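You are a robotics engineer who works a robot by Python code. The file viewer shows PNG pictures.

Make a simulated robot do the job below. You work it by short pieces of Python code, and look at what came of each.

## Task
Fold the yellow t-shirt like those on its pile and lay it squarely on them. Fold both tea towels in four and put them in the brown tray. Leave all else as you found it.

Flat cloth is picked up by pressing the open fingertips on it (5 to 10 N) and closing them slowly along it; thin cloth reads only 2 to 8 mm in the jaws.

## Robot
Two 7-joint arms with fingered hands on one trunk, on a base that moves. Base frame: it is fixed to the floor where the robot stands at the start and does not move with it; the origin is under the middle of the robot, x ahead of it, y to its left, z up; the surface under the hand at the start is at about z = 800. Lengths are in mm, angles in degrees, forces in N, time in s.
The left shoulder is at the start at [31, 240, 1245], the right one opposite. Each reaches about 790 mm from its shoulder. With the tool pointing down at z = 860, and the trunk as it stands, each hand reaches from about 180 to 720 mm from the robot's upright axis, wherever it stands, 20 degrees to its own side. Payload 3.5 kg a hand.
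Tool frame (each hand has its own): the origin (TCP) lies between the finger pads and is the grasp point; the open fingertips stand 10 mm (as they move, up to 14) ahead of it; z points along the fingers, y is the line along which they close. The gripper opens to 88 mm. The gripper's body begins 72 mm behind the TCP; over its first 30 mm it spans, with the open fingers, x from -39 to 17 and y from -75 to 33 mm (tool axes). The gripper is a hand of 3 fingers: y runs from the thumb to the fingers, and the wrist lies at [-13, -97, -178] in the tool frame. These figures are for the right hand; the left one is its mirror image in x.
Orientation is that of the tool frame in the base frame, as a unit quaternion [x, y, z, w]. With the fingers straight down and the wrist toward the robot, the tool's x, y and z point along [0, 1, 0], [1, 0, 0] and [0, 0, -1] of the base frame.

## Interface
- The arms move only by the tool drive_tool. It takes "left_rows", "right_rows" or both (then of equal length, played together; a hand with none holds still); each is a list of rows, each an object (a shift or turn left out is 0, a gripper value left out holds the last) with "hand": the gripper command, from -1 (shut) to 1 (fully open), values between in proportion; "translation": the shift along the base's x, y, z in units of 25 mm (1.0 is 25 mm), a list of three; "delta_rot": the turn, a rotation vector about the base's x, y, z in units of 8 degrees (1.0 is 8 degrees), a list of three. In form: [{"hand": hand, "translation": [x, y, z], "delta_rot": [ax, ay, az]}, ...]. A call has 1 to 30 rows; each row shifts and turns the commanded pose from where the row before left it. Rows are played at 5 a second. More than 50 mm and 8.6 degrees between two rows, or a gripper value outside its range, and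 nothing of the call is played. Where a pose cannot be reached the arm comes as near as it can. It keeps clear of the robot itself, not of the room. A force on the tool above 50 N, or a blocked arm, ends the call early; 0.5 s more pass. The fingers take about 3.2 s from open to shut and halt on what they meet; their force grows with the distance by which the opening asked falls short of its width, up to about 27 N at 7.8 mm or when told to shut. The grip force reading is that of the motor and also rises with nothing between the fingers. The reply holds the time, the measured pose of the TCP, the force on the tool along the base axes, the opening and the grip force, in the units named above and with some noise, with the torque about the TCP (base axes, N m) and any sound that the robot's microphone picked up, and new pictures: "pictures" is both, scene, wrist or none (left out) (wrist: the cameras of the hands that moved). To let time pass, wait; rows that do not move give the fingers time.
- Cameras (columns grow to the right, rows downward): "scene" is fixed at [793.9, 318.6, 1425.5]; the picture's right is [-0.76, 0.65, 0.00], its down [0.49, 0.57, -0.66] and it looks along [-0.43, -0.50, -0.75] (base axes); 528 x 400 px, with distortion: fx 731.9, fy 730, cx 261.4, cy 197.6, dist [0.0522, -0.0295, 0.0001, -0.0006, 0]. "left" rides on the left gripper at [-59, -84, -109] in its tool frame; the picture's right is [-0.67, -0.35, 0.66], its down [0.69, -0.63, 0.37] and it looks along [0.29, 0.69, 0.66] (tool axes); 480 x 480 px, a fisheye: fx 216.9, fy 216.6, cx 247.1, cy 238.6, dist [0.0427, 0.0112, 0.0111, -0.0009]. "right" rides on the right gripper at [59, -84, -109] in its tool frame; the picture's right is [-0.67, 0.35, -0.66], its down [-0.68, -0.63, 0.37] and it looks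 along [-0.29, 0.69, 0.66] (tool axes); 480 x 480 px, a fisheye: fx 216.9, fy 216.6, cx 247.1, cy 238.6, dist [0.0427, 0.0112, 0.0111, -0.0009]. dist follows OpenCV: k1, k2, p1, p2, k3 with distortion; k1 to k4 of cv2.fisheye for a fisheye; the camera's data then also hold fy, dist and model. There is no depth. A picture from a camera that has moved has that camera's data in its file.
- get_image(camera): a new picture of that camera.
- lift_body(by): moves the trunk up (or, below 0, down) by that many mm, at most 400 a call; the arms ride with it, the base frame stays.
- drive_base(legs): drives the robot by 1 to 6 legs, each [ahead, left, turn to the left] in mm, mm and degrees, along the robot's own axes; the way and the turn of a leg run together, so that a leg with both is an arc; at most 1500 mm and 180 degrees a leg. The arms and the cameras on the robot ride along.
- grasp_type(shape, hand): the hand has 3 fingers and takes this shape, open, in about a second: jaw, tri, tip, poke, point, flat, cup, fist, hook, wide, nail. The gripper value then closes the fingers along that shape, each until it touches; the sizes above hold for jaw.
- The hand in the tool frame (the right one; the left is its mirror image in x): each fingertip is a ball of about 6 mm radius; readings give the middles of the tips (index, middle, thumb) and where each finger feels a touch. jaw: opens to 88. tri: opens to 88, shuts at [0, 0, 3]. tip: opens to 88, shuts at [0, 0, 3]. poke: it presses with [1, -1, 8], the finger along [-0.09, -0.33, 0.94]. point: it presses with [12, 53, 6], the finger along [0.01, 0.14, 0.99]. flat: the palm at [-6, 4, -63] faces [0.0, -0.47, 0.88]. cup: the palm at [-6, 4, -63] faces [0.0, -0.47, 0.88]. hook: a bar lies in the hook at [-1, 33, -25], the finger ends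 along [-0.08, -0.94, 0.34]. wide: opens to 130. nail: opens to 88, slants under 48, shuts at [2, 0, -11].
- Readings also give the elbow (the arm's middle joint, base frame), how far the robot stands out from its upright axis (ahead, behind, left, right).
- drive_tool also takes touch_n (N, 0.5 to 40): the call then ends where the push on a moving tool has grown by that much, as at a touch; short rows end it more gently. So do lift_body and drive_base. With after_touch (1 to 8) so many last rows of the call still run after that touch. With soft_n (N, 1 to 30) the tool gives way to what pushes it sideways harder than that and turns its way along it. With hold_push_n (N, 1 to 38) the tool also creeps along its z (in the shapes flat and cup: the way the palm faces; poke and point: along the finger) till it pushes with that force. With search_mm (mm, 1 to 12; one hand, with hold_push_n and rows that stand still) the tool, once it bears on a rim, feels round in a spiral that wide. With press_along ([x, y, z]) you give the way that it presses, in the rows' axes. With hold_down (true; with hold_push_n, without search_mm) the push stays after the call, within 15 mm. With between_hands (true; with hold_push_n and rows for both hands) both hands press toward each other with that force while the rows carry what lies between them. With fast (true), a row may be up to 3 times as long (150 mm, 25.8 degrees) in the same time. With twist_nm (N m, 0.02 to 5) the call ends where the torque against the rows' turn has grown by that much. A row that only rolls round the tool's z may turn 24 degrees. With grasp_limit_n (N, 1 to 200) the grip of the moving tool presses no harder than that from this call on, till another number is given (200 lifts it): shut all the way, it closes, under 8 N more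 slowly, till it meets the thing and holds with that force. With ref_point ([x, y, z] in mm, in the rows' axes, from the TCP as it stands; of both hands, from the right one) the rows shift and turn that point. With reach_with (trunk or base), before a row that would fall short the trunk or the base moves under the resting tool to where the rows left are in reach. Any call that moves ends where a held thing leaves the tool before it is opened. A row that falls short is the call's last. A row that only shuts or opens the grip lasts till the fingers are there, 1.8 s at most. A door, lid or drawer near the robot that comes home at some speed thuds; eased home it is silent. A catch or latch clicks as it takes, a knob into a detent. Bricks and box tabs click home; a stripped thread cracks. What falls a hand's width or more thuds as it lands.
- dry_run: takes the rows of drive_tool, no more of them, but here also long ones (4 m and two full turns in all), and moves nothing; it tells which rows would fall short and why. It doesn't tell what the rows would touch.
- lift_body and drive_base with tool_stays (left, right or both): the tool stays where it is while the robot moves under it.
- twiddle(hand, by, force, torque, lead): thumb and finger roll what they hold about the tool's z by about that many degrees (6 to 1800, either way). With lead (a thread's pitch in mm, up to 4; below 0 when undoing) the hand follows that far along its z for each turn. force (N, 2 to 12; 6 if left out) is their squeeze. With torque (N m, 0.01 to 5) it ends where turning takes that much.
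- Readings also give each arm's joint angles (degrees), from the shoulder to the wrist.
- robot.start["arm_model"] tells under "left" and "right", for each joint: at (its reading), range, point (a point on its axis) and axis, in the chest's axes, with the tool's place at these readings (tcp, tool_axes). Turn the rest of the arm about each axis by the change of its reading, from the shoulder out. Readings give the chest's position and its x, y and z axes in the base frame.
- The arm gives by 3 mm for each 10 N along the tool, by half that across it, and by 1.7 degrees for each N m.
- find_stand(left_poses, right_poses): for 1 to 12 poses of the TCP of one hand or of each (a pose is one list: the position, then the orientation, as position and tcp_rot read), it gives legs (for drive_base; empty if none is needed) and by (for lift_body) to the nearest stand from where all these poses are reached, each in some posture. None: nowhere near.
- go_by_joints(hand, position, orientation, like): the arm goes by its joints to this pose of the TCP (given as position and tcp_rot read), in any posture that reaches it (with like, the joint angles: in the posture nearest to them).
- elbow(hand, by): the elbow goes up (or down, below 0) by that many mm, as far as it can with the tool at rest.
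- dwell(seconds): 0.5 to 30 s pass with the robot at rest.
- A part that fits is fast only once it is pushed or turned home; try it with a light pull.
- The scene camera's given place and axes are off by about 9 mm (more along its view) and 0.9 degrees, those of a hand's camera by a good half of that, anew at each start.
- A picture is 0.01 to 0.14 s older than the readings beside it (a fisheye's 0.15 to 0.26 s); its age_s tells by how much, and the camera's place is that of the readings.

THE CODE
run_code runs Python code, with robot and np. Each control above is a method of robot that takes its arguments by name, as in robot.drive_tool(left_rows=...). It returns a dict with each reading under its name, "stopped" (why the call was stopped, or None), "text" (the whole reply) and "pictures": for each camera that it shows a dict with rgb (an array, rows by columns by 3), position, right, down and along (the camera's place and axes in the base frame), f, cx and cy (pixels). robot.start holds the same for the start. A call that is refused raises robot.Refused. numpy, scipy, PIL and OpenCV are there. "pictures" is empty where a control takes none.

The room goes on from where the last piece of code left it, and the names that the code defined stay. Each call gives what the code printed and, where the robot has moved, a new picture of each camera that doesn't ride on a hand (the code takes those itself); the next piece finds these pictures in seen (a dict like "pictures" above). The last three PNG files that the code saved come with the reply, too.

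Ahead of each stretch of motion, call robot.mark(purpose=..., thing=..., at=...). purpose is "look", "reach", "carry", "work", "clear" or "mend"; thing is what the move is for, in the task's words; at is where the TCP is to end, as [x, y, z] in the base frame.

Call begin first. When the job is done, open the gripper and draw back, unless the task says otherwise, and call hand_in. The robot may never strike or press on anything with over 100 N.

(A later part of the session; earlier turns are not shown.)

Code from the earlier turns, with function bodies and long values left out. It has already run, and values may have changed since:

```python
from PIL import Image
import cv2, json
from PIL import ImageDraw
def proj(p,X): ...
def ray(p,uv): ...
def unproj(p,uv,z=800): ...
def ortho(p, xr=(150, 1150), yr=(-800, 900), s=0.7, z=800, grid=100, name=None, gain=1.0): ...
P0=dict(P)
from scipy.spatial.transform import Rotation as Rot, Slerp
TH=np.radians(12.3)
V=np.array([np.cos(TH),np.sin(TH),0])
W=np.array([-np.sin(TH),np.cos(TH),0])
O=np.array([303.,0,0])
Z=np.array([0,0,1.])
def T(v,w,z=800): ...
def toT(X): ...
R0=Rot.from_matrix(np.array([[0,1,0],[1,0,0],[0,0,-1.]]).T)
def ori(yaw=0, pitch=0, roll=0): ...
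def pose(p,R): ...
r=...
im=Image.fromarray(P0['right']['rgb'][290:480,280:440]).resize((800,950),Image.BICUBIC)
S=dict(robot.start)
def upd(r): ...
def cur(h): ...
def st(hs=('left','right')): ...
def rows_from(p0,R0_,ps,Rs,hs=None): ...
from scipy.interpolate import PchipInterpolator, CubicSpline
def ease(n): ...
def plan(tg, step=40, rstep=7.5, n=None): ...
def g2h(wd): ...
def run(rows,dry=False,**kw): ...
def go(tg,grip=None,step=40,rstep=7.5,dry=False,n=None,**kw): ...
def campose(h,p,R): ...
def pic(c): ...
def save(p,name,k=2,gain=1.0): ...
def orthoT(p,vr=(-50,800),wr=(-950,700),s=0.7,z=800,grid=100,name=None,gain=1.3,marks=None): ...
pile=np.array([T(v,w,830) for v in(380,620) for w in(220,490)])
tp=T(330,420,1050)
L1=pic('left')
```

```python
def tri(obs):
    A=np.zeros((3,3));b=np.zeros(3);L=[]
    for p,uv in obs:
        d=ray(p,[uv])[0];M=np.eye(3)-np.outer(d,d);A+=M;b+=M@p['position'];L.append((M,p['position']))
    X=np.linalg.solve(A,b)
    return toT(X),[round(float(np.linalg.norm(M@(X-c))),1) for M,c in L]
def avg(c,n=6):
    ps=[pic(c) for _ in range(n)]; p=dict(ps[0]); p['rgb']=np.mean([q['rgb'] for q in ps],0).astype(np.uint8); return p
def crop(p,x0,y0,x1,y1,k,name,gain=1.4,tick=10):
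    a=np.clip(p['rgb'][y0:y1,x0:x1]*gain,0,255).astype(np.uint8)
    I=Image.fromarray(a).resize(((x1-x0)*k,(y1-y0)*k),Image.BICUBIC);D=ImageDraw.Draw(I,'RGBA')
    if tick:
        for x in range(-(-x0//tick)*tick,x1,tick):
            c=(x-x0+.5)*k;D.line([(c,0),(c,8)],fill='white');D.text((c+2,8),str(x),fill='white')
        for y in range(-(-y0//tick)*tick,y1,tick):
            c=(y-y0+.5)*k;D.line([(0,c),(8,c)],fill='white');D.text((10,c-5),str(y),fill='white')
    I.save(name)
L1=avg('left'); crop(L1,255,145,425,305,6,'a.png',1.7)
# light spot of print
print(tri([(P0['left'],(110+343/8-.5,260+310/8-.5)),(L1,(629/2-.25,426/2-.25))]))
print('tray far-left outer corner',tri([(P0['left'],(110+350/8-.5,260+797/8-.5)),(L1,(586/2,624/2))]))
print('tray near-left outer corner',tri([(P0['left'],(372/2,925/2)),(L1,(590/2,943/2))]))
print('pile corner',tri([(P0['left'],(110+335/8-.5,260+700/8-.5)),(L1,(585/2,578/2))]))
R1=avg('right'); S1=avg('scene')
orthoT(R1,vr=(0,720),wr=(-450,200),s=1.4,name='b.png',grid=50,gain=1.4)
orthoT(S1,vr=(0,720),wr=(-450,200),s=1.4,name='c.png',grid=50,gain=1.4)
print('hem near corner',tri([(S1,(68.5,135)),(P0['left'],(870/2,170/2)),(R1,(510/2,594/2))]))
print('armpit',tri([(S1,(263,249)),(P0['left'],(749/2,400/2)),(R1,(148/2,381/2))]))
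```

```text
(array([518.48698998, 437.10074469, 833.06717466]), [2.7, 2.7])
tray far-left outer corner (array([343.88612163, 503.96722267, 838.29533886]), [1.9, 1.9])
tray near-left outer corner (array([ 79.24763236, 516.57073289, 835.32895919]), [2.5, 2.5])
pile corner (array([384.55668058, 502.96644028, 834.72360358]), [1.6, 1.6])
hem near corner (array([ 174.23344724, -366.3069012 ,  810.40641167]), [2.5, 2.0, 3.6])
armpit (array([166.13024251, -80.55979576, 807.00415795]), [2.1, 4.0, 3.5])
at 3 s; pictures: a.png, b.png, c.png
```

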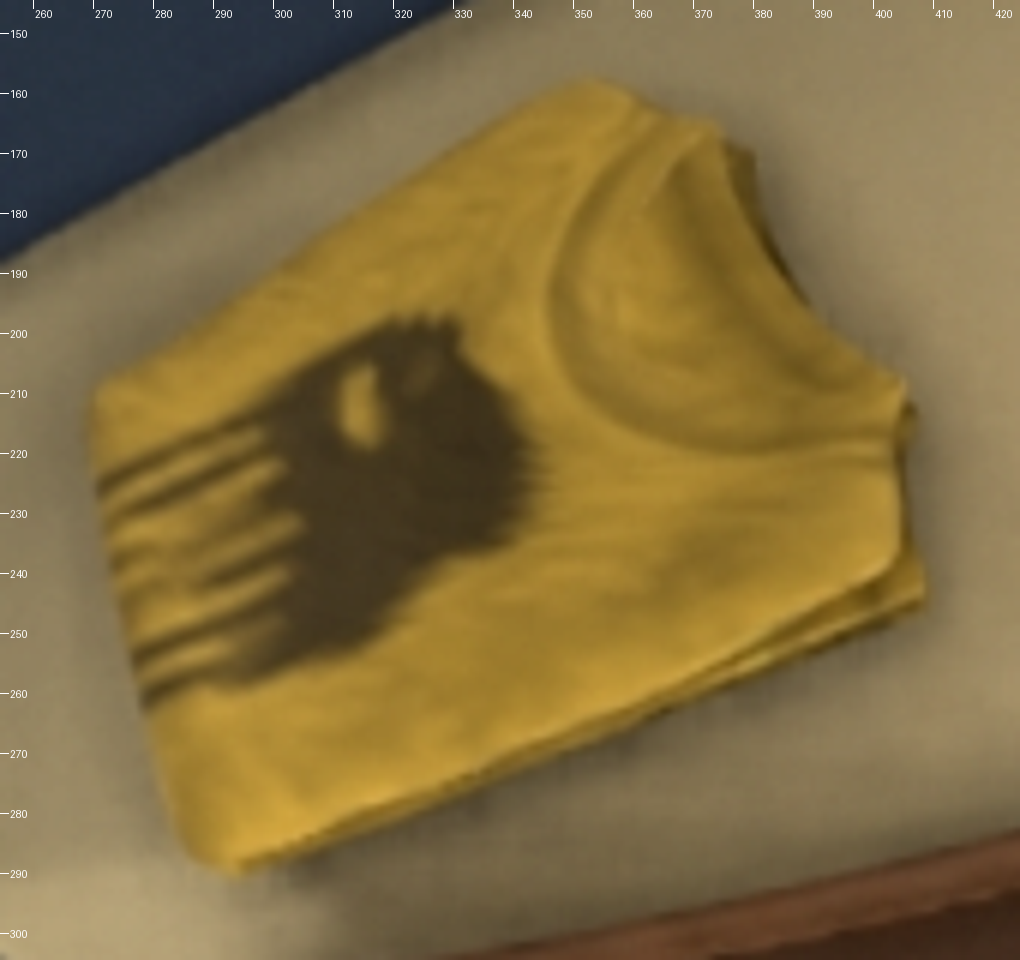

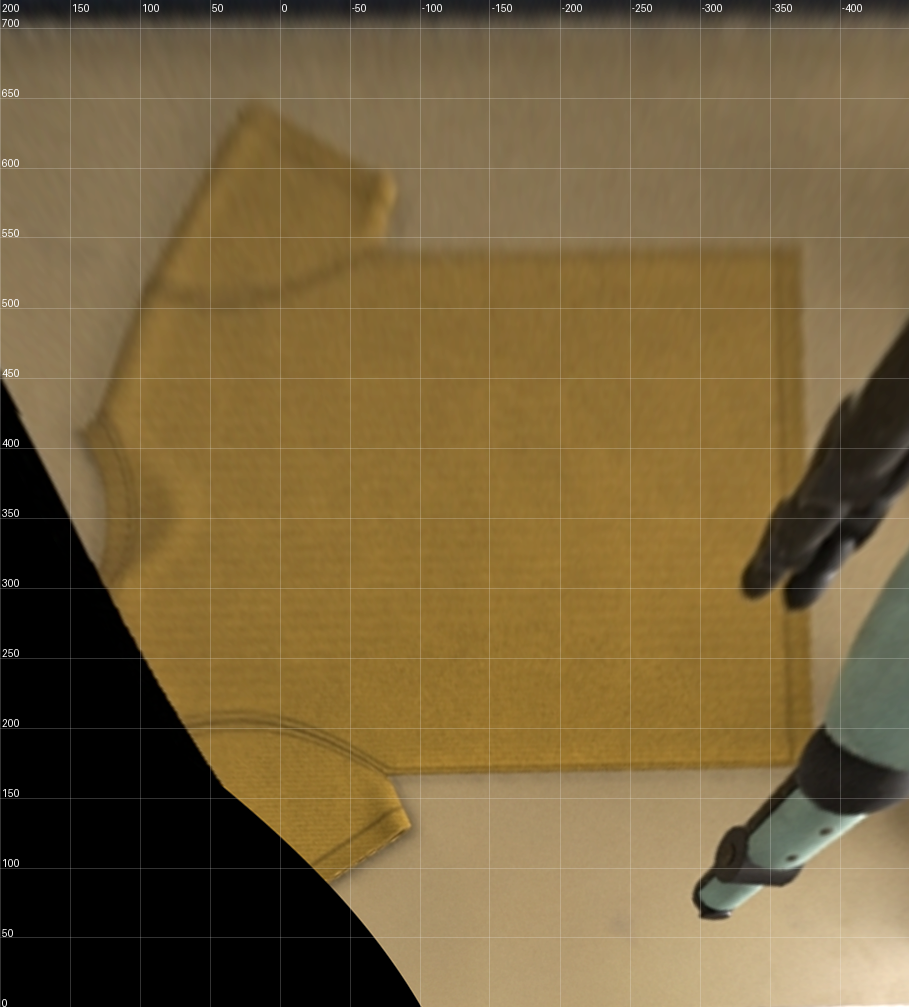

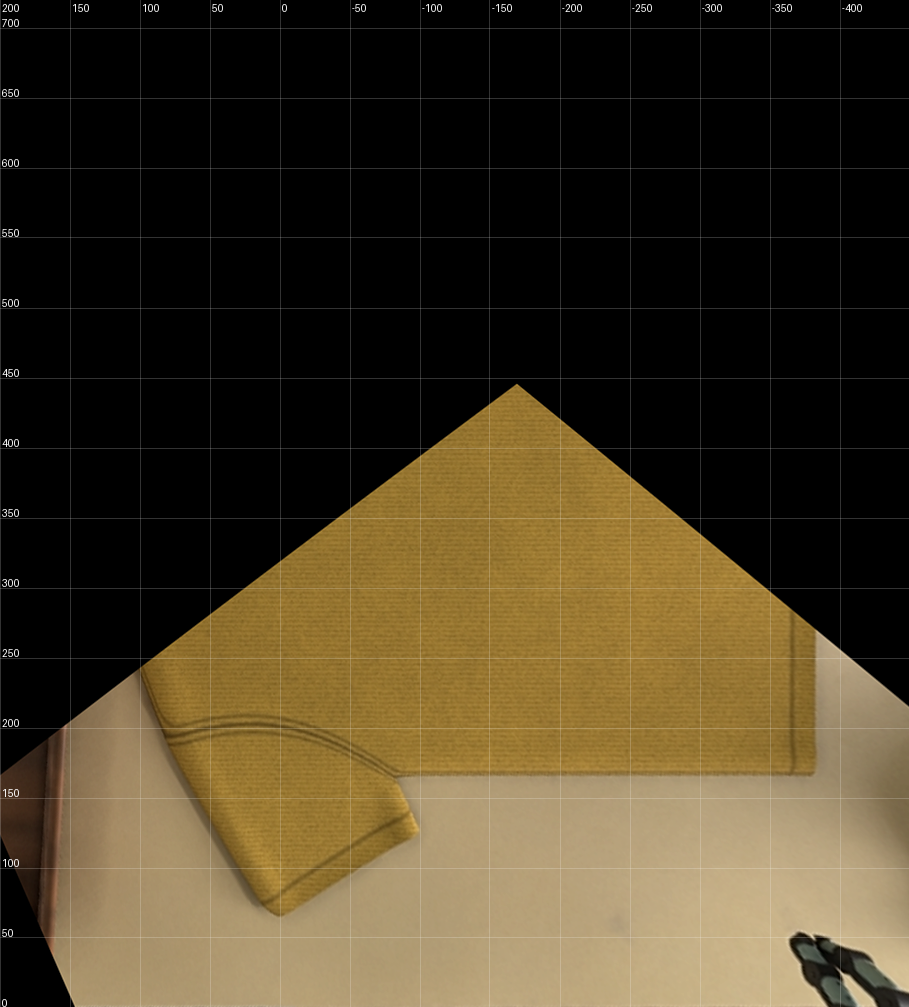

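```python
def oriB(yaw=0,pitch=0): return ori(yaw-12.3,pitch)
for pitch in [0,15,30,45]:
    out=[]
    for x in [650,700,740,780,820,860,900]:
        r=robot.find_stand(left_poses=[pose([x,170,808],oriB(0,pitch))])
        out.append((x,r['legs'],r['by']))
    print(pitch,out)
crop(P0['left'],380,290,480,450,6,'a.png',2.2)
crop(P0['right'],0,330,100,430,8,'b.png',2.2)
crop(S1,380,0,528,260,4,'c.png',2.0)
```

```text
0 [(650, [], -200.0), (700, [], -300.0), (740, [[75.0, 0.0, 0.0]], -200.0), (780, [[75.0, 0.0, 0.0]], -300.0), (820, [[150.0, 0.0, 0.0]], -200.0), (860, [[225.0, -75.0, 0.0]], -200.0), (900, [[225.0, -75.0, 0.0]], -200.0)]
15 [(650, [], -200.0), (700, [], -200.0), (740, [], -300.0), (780, [[75.0, 0.0, 0.0]], -200.0), (820, [[75.0, 0.0, 0.0]], -300.0), (860, [[150.0, 0.0, 0.0]], -200.0), (900, [[225.0, -75.0, 0.0]], -200.0)]
30 [(650, [], -100.0), (700, [], -200.0), (740, [], -200.0), (780, [], -300.0), (820, [[75.0, 0.0, 0.0]], -300.0), (860, [[75.0, 0.0, 0.0]], -300.0), (900, [[225.0, -75.0, 0.0]], -200.0)]
45 [(650, [], -200.0), (700, [], -200.0), (740, [], -200.0), (780, [], -300.0), (820, [], -300.0), (860, [[75.0, 0.0, 0.0]], -300.0), (900, [[75.0, 0.0, 0.0]], -300.0)]
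at 3 s; pictures: scene, a.png, b.png, c.png
```

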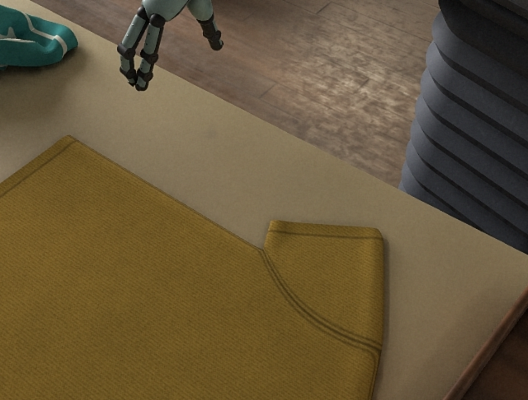

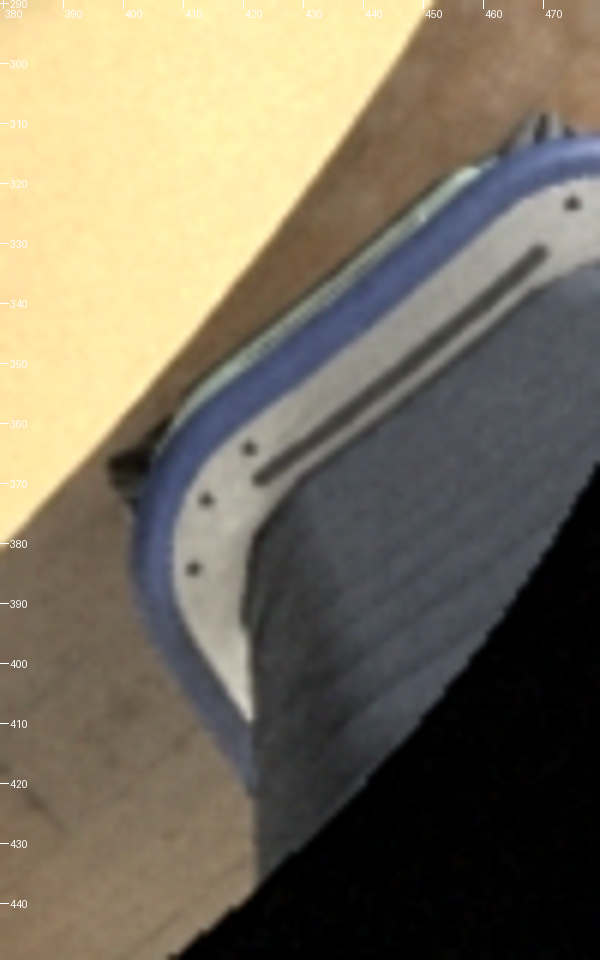

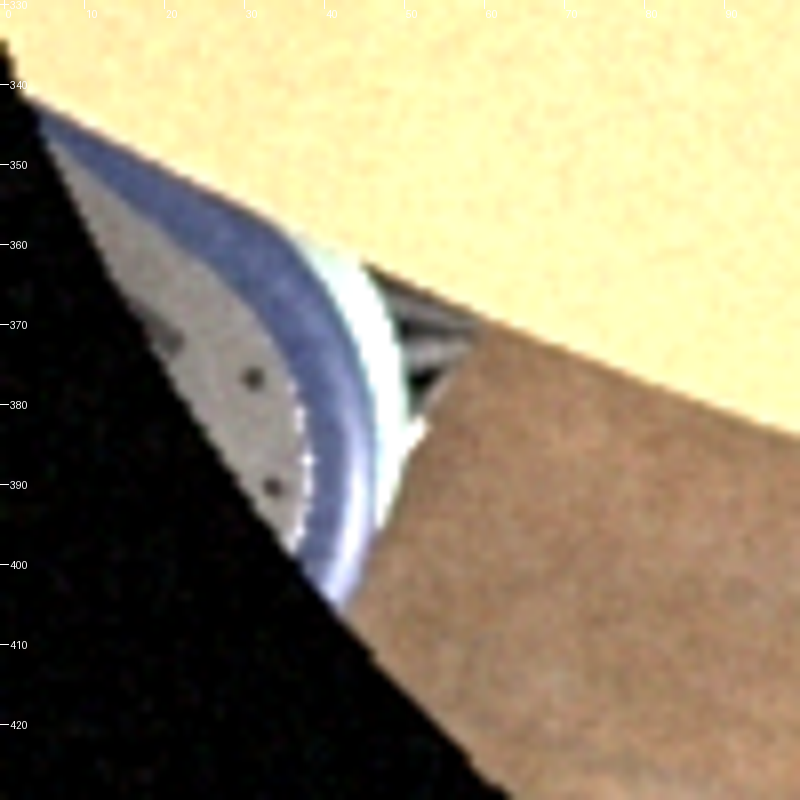

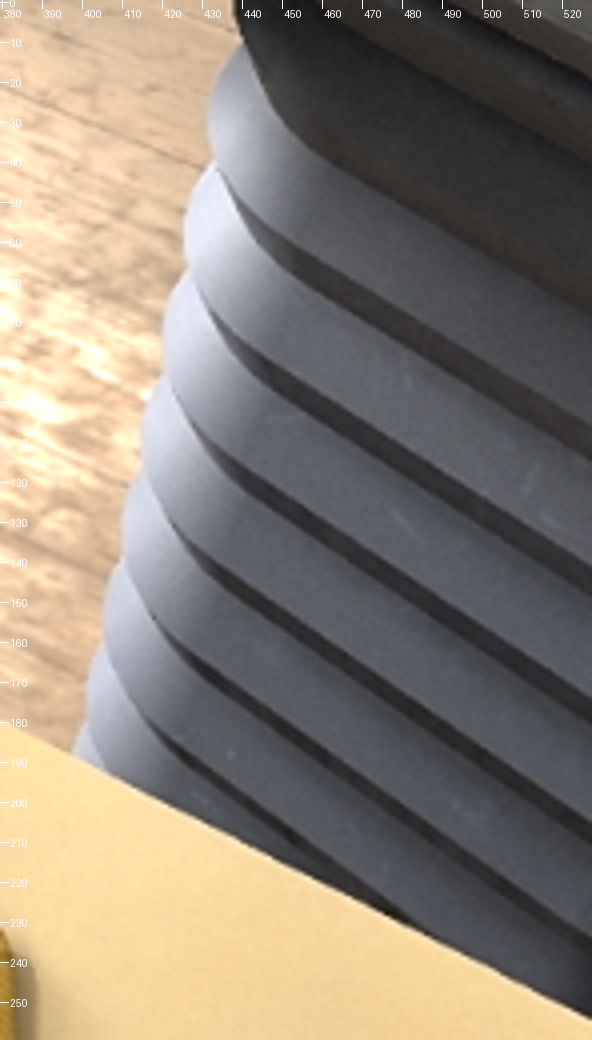

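```python
tg={'left':[([310,165,950],oriB(0,0))],'right':[([385,-185,950],oriB(0,0))]}
go(tg,dry=True)
robot.mark(purpose='reach',thing='yellow t-shirt',at=[310,165,950])
go(tg,grip={'left':40,'right':40})
st(); print(S['left_fingertips'],S['right_fingertips'],S['stands out'])
L2=avg('left');R2=avg('right'); save(L2,'a.png',2,1.6); save(R2,'b.png',2,1.6)
```

```text
DRY 11 left hand would fall short: row 10, 11 (row 10: the arm would meet the robot's body; short by 21.0 mm and 2.0 degrees; the last pose is in reach with the trunk moved by 50.0 mm; with reach_with the robot looks for a place from which the rows are in reach)
left fingertips at the last pose, as now bent (base frame): [[359.0, 160.0, 948.0], [360.0, 174.0, 947.0], [260.0, 165.0, 948.0]]
right fingertips at the last pose, as now bent (base frame): [[433.0, -181.0, 950.0], [434.0, -195.0, 949.0], [334.0, -186.0, 951.0]]
left T [ 68.2 183.9 958.4] base [330.5 194.2 958.4] F [-2.5, -1.7, -1.3] w 39.8 gf 0.0 J [-3.9, -5.7, -9.1, 143.8, 32.2, -125.3, 46.6] elbT [-235.  262.  945.]
right T [  42.8 -200.   951.3] base [ 387.4 -186.3  951.3] F [-0.5, -1.1, -2.1] w 39.8 gf 0.1 J [8.8, 14.0, -14.0, 132.7, 45.8, -123.4, 64.8] elbT [-276. -251.  956.]
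stopped: None | clock 6.8 | base [-3.2, 1.3, 0.2] | chest [-14.1, -0.1, 1245.9] [-321.0, 134.0]
[[-5.3, 26.2, 2.7], [9.0, 25.1, 3.4], [0.4, -25.7, 2.6]] [[5.4, 26.0, 2.9], [-8.7, 25.1, 2.4], [0.3, -26.6, 1.9]] [440.0, 230.0, 300.0, 370.0]
at 7 s; pictures: scene, a.png, b.png
```

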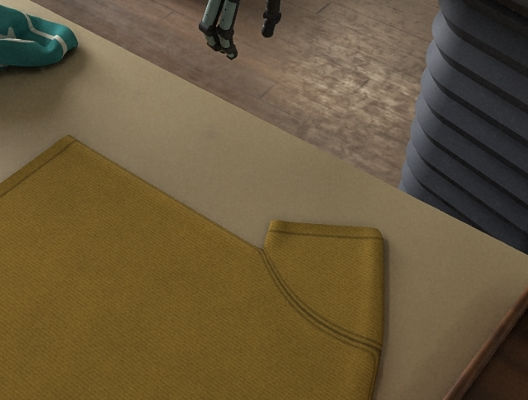

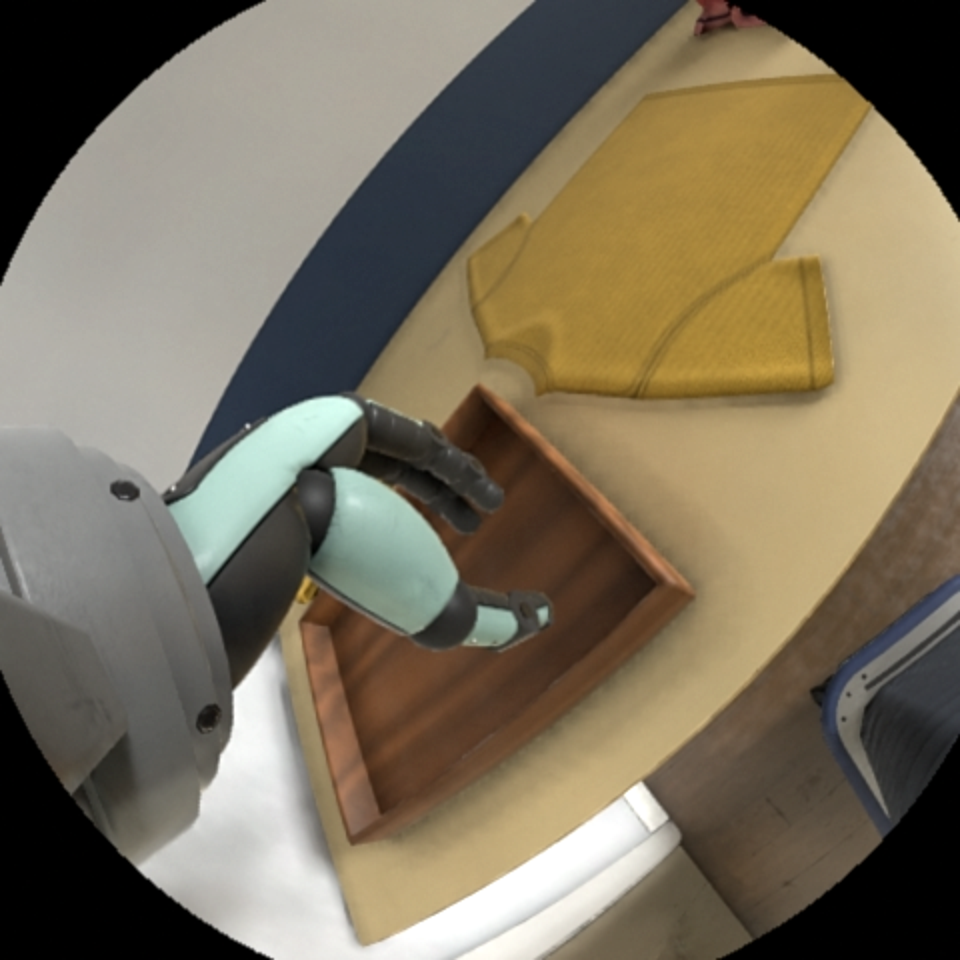

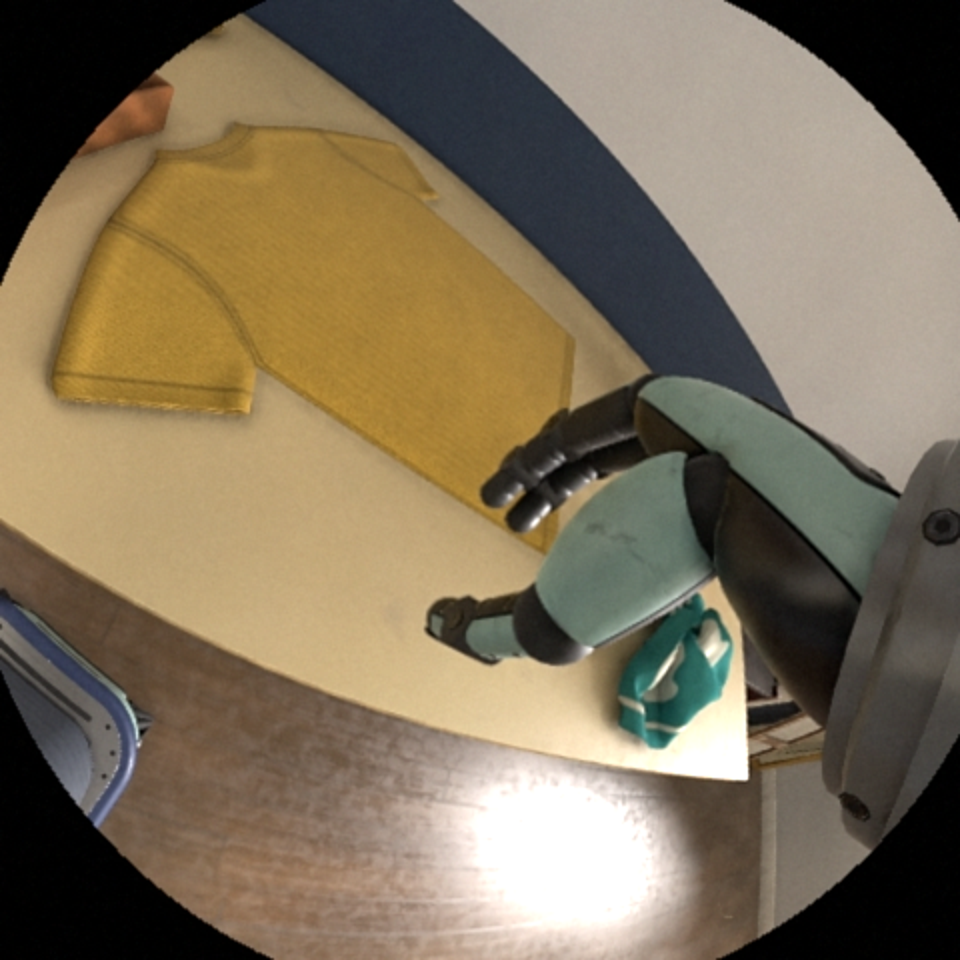

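```python
print(toT(L2['position']),toT(R2['position']))
orthoT(L2,vr=(-600,300),wr=(-1200,900),s=0.5,z=0,name='a.png',gain=1.8)
orthoT(R2,vr=(-600,300),wr=(-1200,900),s=0.5,z=0,name='b.png',gain=1.5)
crop(L2,390,270,480,430,6,'c.png',2.0)
def cal_pts():
    print('hem near',tri([(P0['left'],(870/2,170/2)),(R1,(510/2,594/2))]))
    print('armpit',tri([(P0['left'],(749/2,400/2)),(R1,(148/2,381/2)),(L2,(773/2,258/2)),(R2,(257/2,363/2))]))
    print('hem far',tri([(P0['left'],(620/2,168/2)),(R1,(557/2,338/2)),(L2,(645/2,96/2)),(R2,(574/2,338/2))]))
    print('sleeve tip',tri([(P0['left'],(797/2,555/2)),(L2,(833/2,383/2)),(R2,(53/2,393/2))]))
    print('neck near',tri([(P0['left'],(516/2,527/2)),(L2,(541/2,395/2)),(R2,(158/2,151/2))]))
    print('neck far',tri([(R1,(163/2,103/2)),(L2,(487/2,357/2)),(R2,(235/2,123/2))]))
    print('far sleeve tip',tri([(P0['left'],(445/2,348/2)),(R1,(364/2,127/2)),(L2,(468/2,259/2)),(R2,(397/2,143/2))]))
cal_pts()
```

```text
[ -24.43399561  137.66520932 1068.        ] [ -26.6816621  -125.18965176 1061.4       ]
hem near (array([ 171.82340288, -360.86646405,  813.86779027]), [2.5, 2.5])
armpit (array([164.25246686, -79.55449969, 810.73219314]), [3.7, 3.0, 2.5, 1.8])
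hem far (array([ 530.32747679, -363.19265279,  808.79429347]), [2.4, 1.9, 1.8, 1.3])
sleeve tip (array([ 68.052853  ,   2.52694278, 812.71420196]), [4.7, 3.2, 5.8])
neck near (array([278.7109883 , 121.18193744, 815.13630578]), [3.7, 2.1, 1.9])
neck far (array([383.5095874 , 122.00244992, 816.92516715]), [1.1, 1.0, 0.7])
far sleeve tip (array([615.63064155,  10.83544321, 813.49641809]), [1.8, 3.4, 0.6, 4.5])
at 7 s; pictures: a.png, b.png, c.png
```

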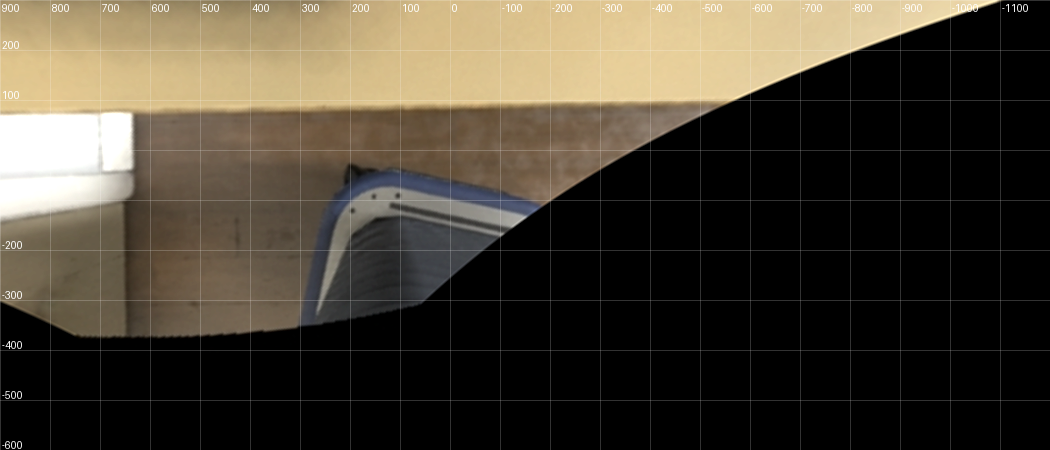

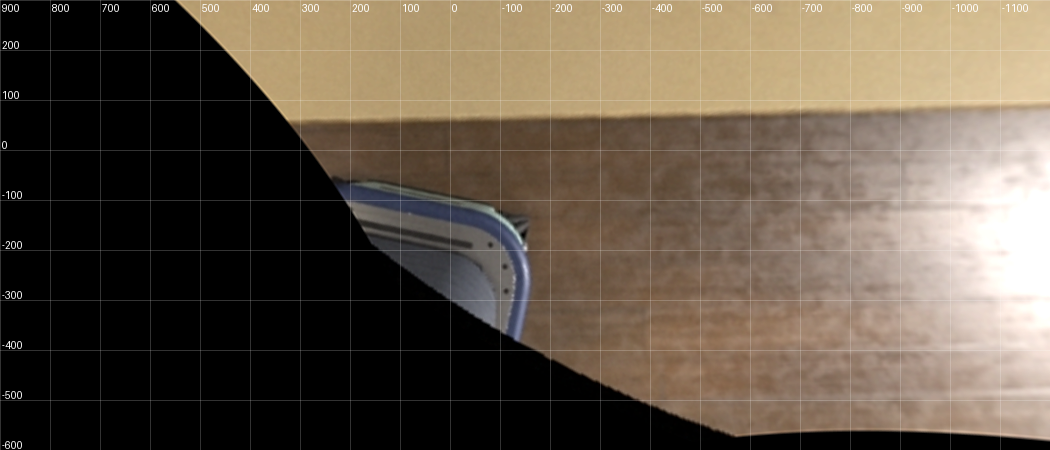

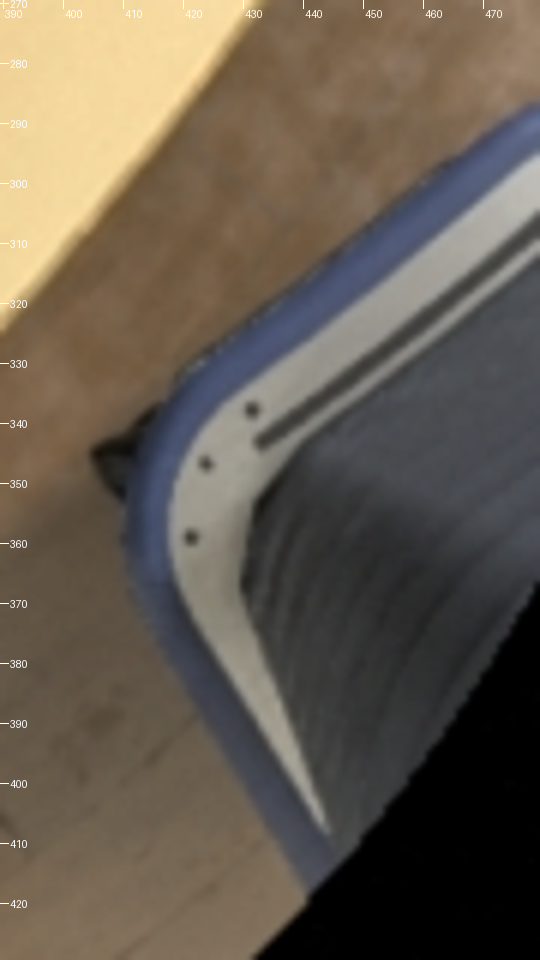

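```python
def baseT():
    x,y,h=S['robot x, y, heading']; t=toT([x,y,0]); return t[0],t[1],h-np.degrees(TH)
def leg_to(v,w,hd=0):
    x,y,h=S['robot x, y, heading']; q=T(v,w,0); dth=hd+np.degrees(TH)-h
    a=np.radians(h+dth/2); d=q[:2]-[x,y]; k=1/np.sinc(np.radians(dth/2)/np.pi)
    return [float(k*(d[0]*np.cos(a)+d[1]*np.sin(a))),float(k*(-d[0]*np.sin(a)+d[1]*np.cos(a))),float(dth)]
_go=go
def go(tg,grip=None,step=40,rstep=7.5,dry=False,n=None,force=False,**kw):
    r=_go(tg,grip,step,rstep,True,n)
    if dry: return r
    if 'every row is in reach' not in r['text'] and not force: raise RuntimeError('not in reach')
    return _go(tg,grip,step,rstep,False,n,**kw)
_run=run
def run(rows,dry=False,**kw):
    if dry:
        import io,contextlib
        with contextlib.redirect_stdout(io.StringIO()): r=_run(rows,True)
        print('DRY',len(next(iter(rows.values()))),[l for l in r['text'].split('\n') if 'fingertips at' not in l]); return r
    return _run(rows,False,**kw)
lg=leg_to(-305,-170); print(lg)
robot.mark(purpose='reach',thing='yellow t-shirt',at=list(T(30,25,958)))
upd(robot.drive_base(legs=[lg])); st(); print(baseT())
L3=avg('left');R3=avg('right'); 
orthoT(L3,vr=(0,700),wr=(-450,250),s=1.3,z=806,name='a.png',grid=50,gain=1.2)
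orthoT(R3,vr=(0,700),wr=(-750,-50),s=1.3,z=806,name='b.png',grid=50,gain=1.2)
```

```text
[18.889738185212888, -236.26514001437366, 12.100000000000001]
left T [ 28.8  15.9 958.5] base [327.7  21.7 958.5] F [-2.6, -1.1, -0.7] w 39.8 gf 0.1 J [-3.9, -5.7, -9.3, 143.7, 31.9, -125.4, 46.6] elbT [-283.   33.  945.]
right T [  81.3 -365.4  950.8] base [ 460.3 -339.7  950.8] F [-1.8, 1.5, -0.4] w 39.8 gf 0.1 J [8.8, 14.0, -14.0, 132.7, 45.8, -123.4, 64.8] elbT [-220. -478.  956.]
stopped: None | clock 9.1 | base [40.5, -234.4, 11.8] | chest [29.5, -238.6, 1245.9] [-321.0, 133.0]
(np.float64(-306.40878583211116), np.float64(-173.09900625044446), np.float64(-0.5))
at 9 s; pictures: scene, a.png, b.png
```

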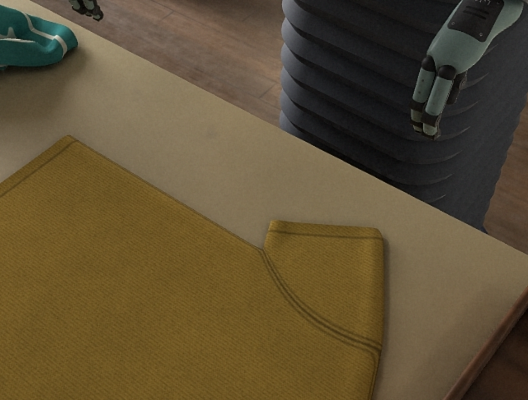

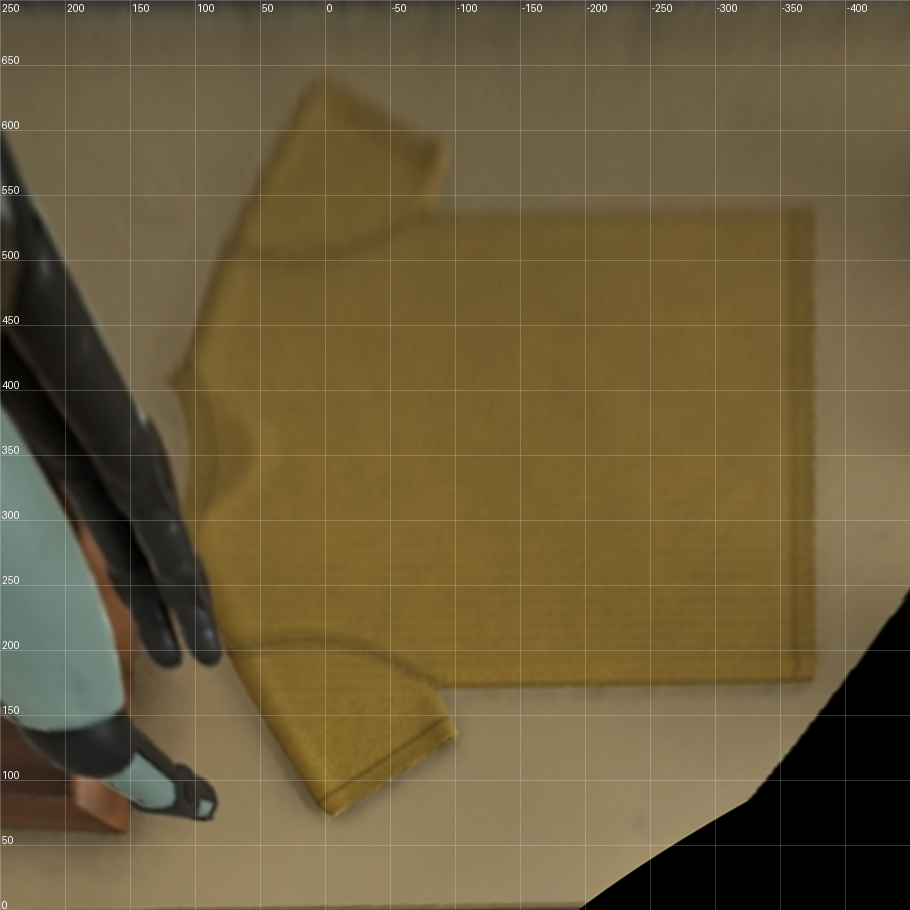

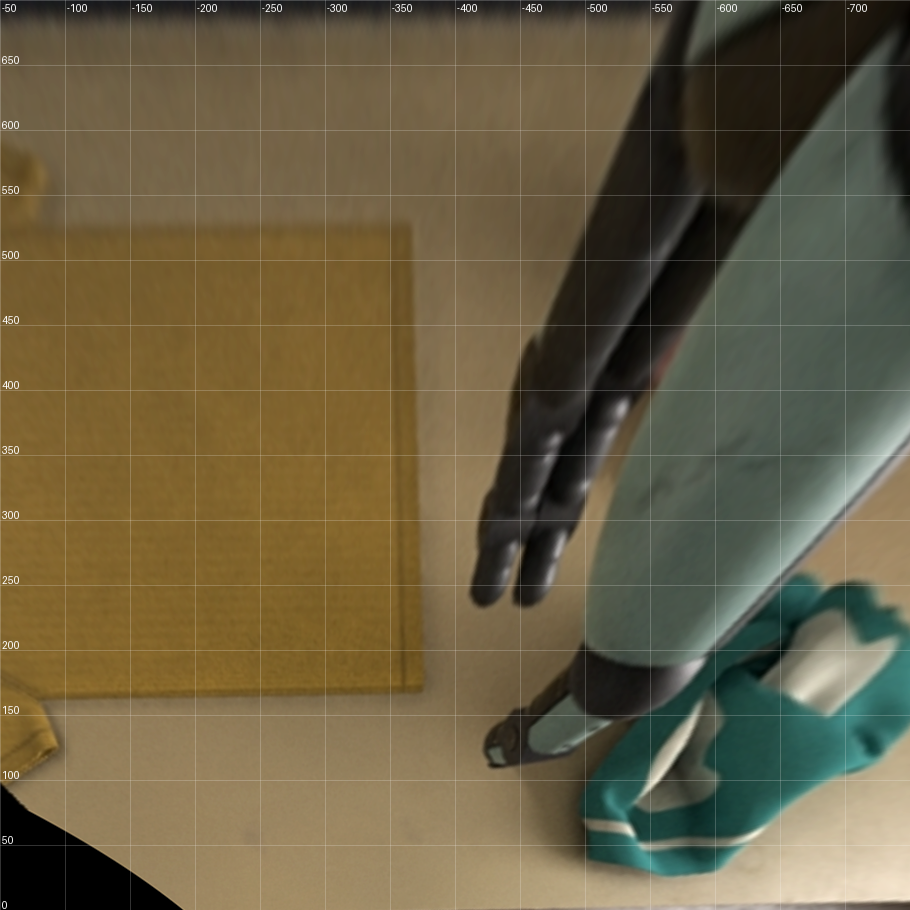

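```python
def tips(h,Sx=None):
    Sx=Sx or S
    p=np.array(Sx[h+'_position']);R=Rot.from_quat(Sx[h+'_tcp_rot']); return p+R.apply(np.array(Sx[h+'_fingertips']))
def tipview(p,h,Sx=None,k=8):
    tp=tips(h,Sx);uv=proj(p,tp);c=uv.mean(0).astype(int);x0,y0=c[0]-45,c[1]-65
    a=np.clip(p['rgb'][y0:y0+130,x0:x0+90]*1.8,0,255).astype(np.uint8)
    I=Image.fromarray(a).resize((90*k,130*k),Image.BICUBIC);D=ImageDraw.Draw(I)
    for X,q in zip(tp,uv):
        r=6/np.linalg.norm(X-p['position'])*p['f']*k;cx,cy=(q[0]-x0+.5)*k,(q[1]-y0+.5)*k
        D.ellipse([cx-r,cy-r,cx+r,cy+r],outline='red')
    return I
def hcat(ims,name):
    I=Image.new('RGB',(sum(i.width for i in ims),max(i.height for i in ims)));x=0
    for i in ims: I.paste(i,(x,0));x+=i.width
    if name: I.save(name)
    return I
def vcat(ims,name):
    I=Image.new('RGB',(max(i.width for i in ims),sum(i.height for i in ims)));x=0
    for i in ims: I.paste(i,(0,x));x+=i.height
    if name: I.save(name)
    return I
hcat([tipview(L3,'left',k=6),tipview(R3,'right',k=6)],'a.png')
LM={'hemN':(170,-374,803),'hemF':(535,-370,803),'pitN':(167,-82,803),'pitF':(532,-75,803),'tipN':(68,0,808),'lowN':(130,-95,808),'tipF':(630,10,808),'lowF':(585,-85,808),'neckN':(287,122,808),'neckF':(402,125,808),'stain':(60,-243,800),'shN':(197,76,806)}
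views=[('scene',S1),('left',P0['left']),('left',L2),('left',L3),('right',R1),('right',R2),('right',R3)]
rowsI=[]
for c,p in views:
    rowsI.append(hcat([orthoT(p,vr=(q[0]-30,q[0]+30),wr=(q[1]-30,q[1]+30),s=1.6,z=q[2],grid=0,gain=1.3) for q in LM.values()],None))
vcat(rowsI,'b.png')
```

```text
at 9 s; pictures: a.png, b.png
```

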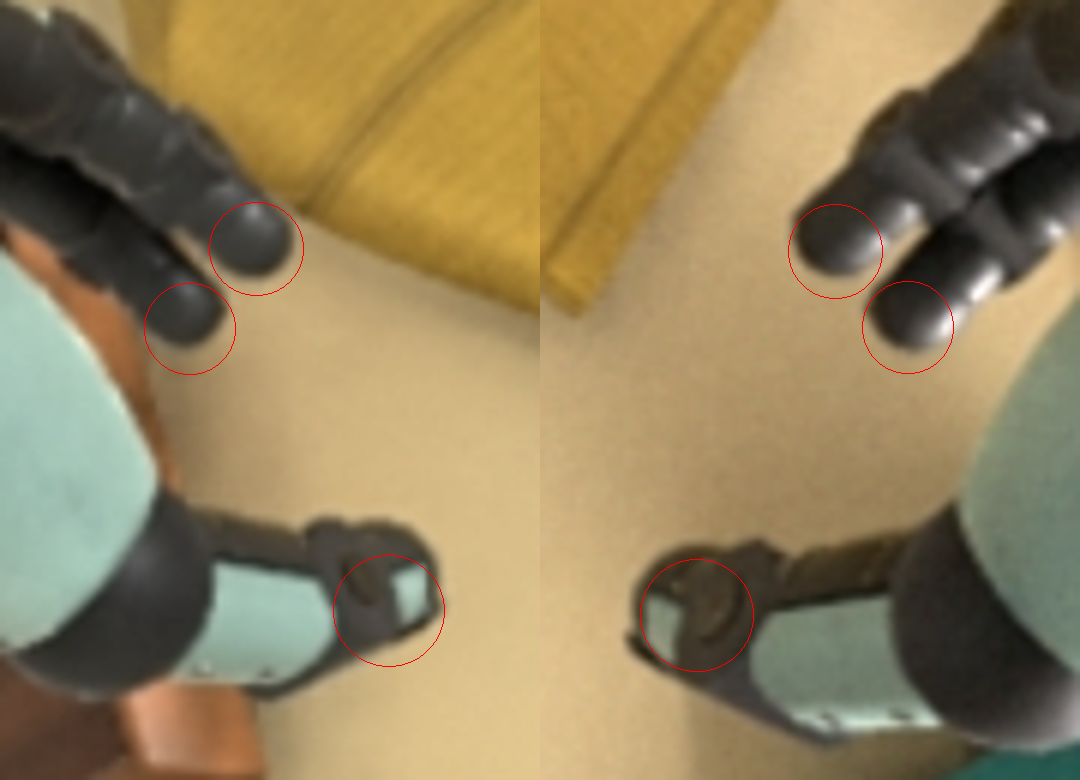

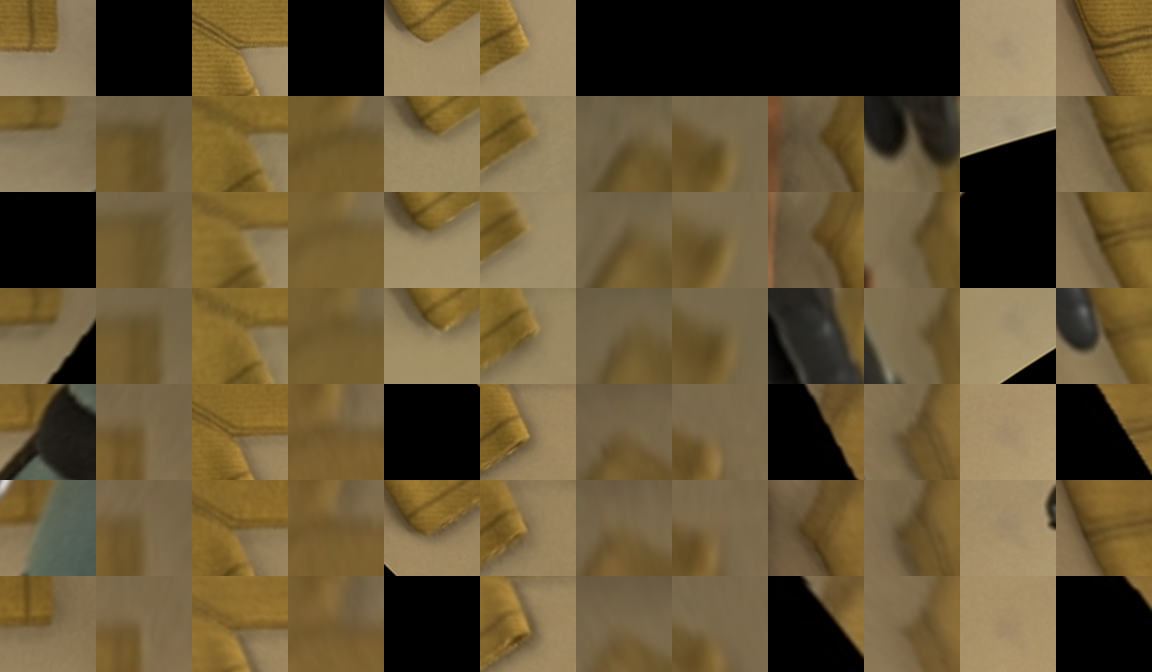

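```python
from scipy.optimize import least_squares
picks=[{'hemN':(56,50),'pitN':(241,48),'tipN':(426,42),'lowN':(528,45),'stain':(1008,46)},
{'hemN':(61,127),'hemF':(163,126),'pitN':(247,131),'tipN':(436,134),'lowN':(537,132),'neckN':(820,135)},
{'hemF':(168,215),'pitN':(241,228),'tipN':(430,232),'lowN':(530,229),'neckN':(813,236),'neckF':(917,238)},
{'hemN':(58,322),'hemF':(160,319),'pitN':(247,326),'tipN':(446,331),'lowN':(540,331),'neckF':(921,332),'stain':(1012,322)},
{'hemF':(145,427),'pitN':(236,434),'lowN':(529,439),'neckF':(899,440),'stain':(1008,432)},
{'hemF':(145,518),'pitN':(235,527),'tipN':(424,535),'lowN':(527,531),'neckN':(800,528),'neckF':(899,529),'stain':(1007,526)},
{'hemN':(52,624),'hemF':(140,626),'pitN':(235,630),'lowN':(530,636),'neckF':(904,632),'stain':(1009,627)}]
names=list(LM);OBS=[]
for i,((c,p),pk) in enumerate(zip(views,picks)):
    for n,(x,y) in pk.items():
        j=names.index(n);q=LM[n]
        X=T(q[0]+30-(y-96*i)/1.6,q[1]+30-(x-96*j)/1.6,q[2]); OBS.append((c,p,n,proj(p,X),0.5 if c!='scene' else 1.0))
LM0=dict(LM);LM0.update({'spot':(518,437,833),'trFL':(344,504,838),'trNL':(79,516,836),'trNR':(60,170,838),'trFR':(330,160,838),'tabNL':(0,620,800),'tabNR':(0,-900,800)})
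ex=[('left',P0['left'],'spot',(152.4,298.2)),('left',L1,'spot',(314.3,212.5)),
('left',P0['left'],'trFL',(153.3,359.2)),('left',L1,'trFL',(292.5,311.5)),('left',L2,'trFL',(150,311)),
('left',P0['left'],'trNL',(185.7,462.5)),('left',L1,'trNL',(294.5,471.5)),('left',L2,'trNL',(176.5,421)),
('left',P0['left'],'trNR',(328.5,370.7)),('left',L2,'trNR',(347,296.7)),
('left',P0['left'],'trFR',(230.5,258)),('left',L2,'trFR',(239.7,191.7)),('right',R2,'trFR',(86,42)),
('right',R1,'tabNR',(372.8,410.5)),('right',R2,'tabNR',(374,389.7))]
for c,p,n,uv in ex: OBS.append((c,p,n,np.array(uv),0.9))
FIX=[]
for h,p,obs in [('left',L3,[(0,-9),(-4,-17)]),('right',R3,[(-2,-13),(1,-14)])]:
    tp=tips(h)
    for k in range(2): FIX.append((h,p,tp[k],proj(p,tp[k])+np.array(obs[k])/6,1.2))
def corr(p,x):
    B=np.array([p['right'],p['down'],p['along']]).T
    Rr=Rot.from_rotvec(B@np.radians(x[3:6]));q=dict(p)
    q['position']=p['position']+B@x[:3]
    for k in('right','down','along'): q[k]=Rr.apply(p[k])
    return q
def BA(zprior={}):
    used=sorted({o[2] for o in OBS});ci={'left':0,'right':6,'scene':12}
    def res(x):
        r=[]
        for c,p,n,uv,s in OBS:
            j=used.index(n);r+=list((proj(corr(p,x[ci[c]:ci[c]+6]),T(*x[18+3*j:21+3*j]))-uv)/s)
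        for c,p,X,uv,s in FIX: r+=list((proj(corr(p,x[ci[c]:ci[c]+6]),X)-uv)/s)
        for c,(a,b) in {'left':(3,.35),'right':(3,.35),'scene':(6,.6)}.items():
            r+=list(x[ci[c]:ci[c]+3]/a)+list(x[ci[c]+3:ci[c]+6]/b)
        for n,(z,s) in zprior.items(): r.append((x[20+3*used.index(n)]-z)/s)
        return np.array(r)
    x0=np.r_[np.zeros(18),np.array([LM0[n] for n in used],float).ravel()]
    s=least_squares(res,x0,loss='soft_l1');x=s.x
    print('rms',np.sqrt(np.mean(s.fun**2)))
    C={c:x[i:i+6] for c,i in ci.items()}
    for c in C: print(c,np.round(C[c],2))
    L={n:x[18+3*j:21+3*j] for j,n in enumerate(used)}
    for n in L: print(n,np.round(L[n],1))
    return C,L
CAL,LMK=BA()
```

```text
rms 0.9522418697439057
left [ 0.04  0.23 -3.12 -0.46  0.23  0.48]
right [-0.19  1.76 13.65 -0.28  0.36  0.26]
scene [-5.35  1.71  1.47 -0.24 -0.18 -0.09]
hemF [ 536.7 -378.2  798.5]
hemN [ 175.7 -383.   797.8]
lowN [ 134.8 -103.3  797.9]
neckF [410.4 122.4 797.9]
neckN [299.3 124.5 795.2]
pitN [173.6 -87.7 794.8]
spot [509.  434.9 836.2]
stain [  66.8 -250.1  792.1]
tabNR [  12.6 -899.6  796.3]
tipN [ 72.2  -3.2 796.5]
trFL [338.1 503.5 841.6]
trFR [326.1 148.7 839.1]
trNL [ 74.8 515.2 841.9]
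trNR [ 59.1 162.1 797.5]
at 9 s; pictures: none, as the robot has not moved
```

```python
def BA(zprior={}):
    used=sorted({o[2] for o in OBS});ci={'left':0,'right':6,'scene':12}
    def rob(e): return np.sign(e)*np.sqrt(2*(np.sqrt(1+e*e)-1))
    def res(x):
        r=[]
        for c,p,n,uv,s in OBS:
            j=used.index(n);r+=list(rob((proj(corr(p,x[ci[c]:ci[c]+6]),T(*x[18+3*j:21+3*j]))-uv)/s))
        for c,p,X,uv,s in FIX: r+=list((proj(corr(p,x[ci[c]:ci[c]+6]),X)-uv)/s)
        for c,(a,b) in {'left':(2.5,.35),'right':(2.5,.35),'scene':(6,.6)}.items():
            r+=list(x[ci[c]:ci[c]+3]/a)+list(x[ci[c]+3:ci[c]+6]/b)
        for n,(z,s) in zprior.items(): r.append((x[20+3*used.index(n)]-z)/s)
        return np.array(r)
    x0=np.r_[np.zeros(18),np.array([LM0[n] for n in used],float).ravel()]
    s=least_squares(res,x0);x=s.x
    print('rms',np.sqrt(np.mean(s.fun**2)))
    C={c:x[i:i+6] for c,i in ci.items()}
    for c in C: print(c,np.round(C[c],2))
    L={n:x[18+3*j:21+3*j] for j,n in enumerate(used)}
    for n in L: print(n,np.round(L[n],1),[ (c[0],np.round(proj(corr(p,C[c]),T(*L[n]))-uv,1).tolist()) for c,p,m,uv,_ in OBS if m==n])
    return C,L
CAL,LMK=BA({'stain':(800,2),'tabNR':(800,2),'trNR':(838,3),'hemN':(802,2),'hemF':(802,2)})
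```

```text
rms 0.9258316721096851
left [-0.32  0.86 -5.36 -0.32  0.18  0.45]
right [-0.33  0.99  8.97 -0.4   0.6   0.29]
scene [-4.1   0.81  0.62 -0.07 -0.12 -0.1 ]
hemF [ 535.3 -378.8  802. ] [('l', [0.1, -0.1]), ('l', [0.3, -0.0]), ('l', [-0.3, -0.1]), ('r', [-0.2, -0.3]), ('r', [-0.4, 0.1]), ('r', [0.5, 0.0])]
hemN [ 173.4 -382.3  801.1] [('s', [0.6, 0.1]), ('l', [0.3, -0.1]), ('l', [-0.3, 0.1]), ('r', [0.2, 0.0])]
lowN [ 132.6 -102.4  801.4] [('s', [-0.6, -0.5]), ('l', [0.8, 0.3]), ('l', [1.4, -0.0]), ('l', [-1.0, 0.8]), ('r', [0.5, -0.5]), ('r', [-0.2, 1.0]), ('r', [0.9, -0.6])]
neckF [408.8 122.1 801. ] [('l', [-0.0, 0.1]), ('l', [0.5, 0.2]), ('r', [1.6, -0.2]), ('r', [-0.2, 0.2]), ('r', [-0.2, -0.4])]
neckN [296.9 124.1 798.7] [('l', [-0.0, -0.0]), ('l', [-0.3, -0.2]), ('r', [-0.2, 0.3])]
pitN [171.4 -87.1 798.3] [('s', [-0.5, 1.6]), ('l', [0.2, -0.1]), ('l', [0.5, -0.5]), ('l', [0.0, 0.3]), ('r', [-0.0, -0.3]), ('r', [-0.4, 0.4]), ('r', [0.2, -0.3])]
spot [508.  434.  838.7] [('l', [0.0, 1.0]), ('l', [0.2, -0.4])]
stain [  64.4 -248.8  796.4] [('s', [-0.1, -0.1]), ('l', [-0.3, 0.1]), ('r', [0.5, 0.1]), ('r', [0.3, 0.3]), ('r', [-0.6, -0.4])]
tabNR [   8.1 -903.9  800. ] [('r', [0.1, -0.1]), ('r', [-0.1, 0.1])]
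tipN [ 70.3  -2.3 800.3] [('s', [0.5, -0.4]), ('l', [-0.0, -0.5]), ('l', [-0.2, -0.1]), ('l', [-2.9, 1.9]), ('r', [0.3, 0.7])]
trFL [337.3 502.9 843.5] [('l', [-0.0, 0.7]), ('l', [0.0, -0.1]), ('l', [0.1, -0.4])]
trFR [323.9 148.3 842.2] [('l', [-0.7, -0.3]), ('l', [-0.3, -0.7]), ('r', [-1.1, 1.4])]
trNL [ 73.9 515.  843.1] [('l', [-0.1, 1.0]), ('l', [1.0, -0.9]), ('l', [-0.6, 0.3])]
trNR [ 47.4 157.2 834.6] [('l', [-2.2, 7.3]), ('l', [0.8, -1.5])]
at 9 s; pictures: none, as the robot has not moved
```

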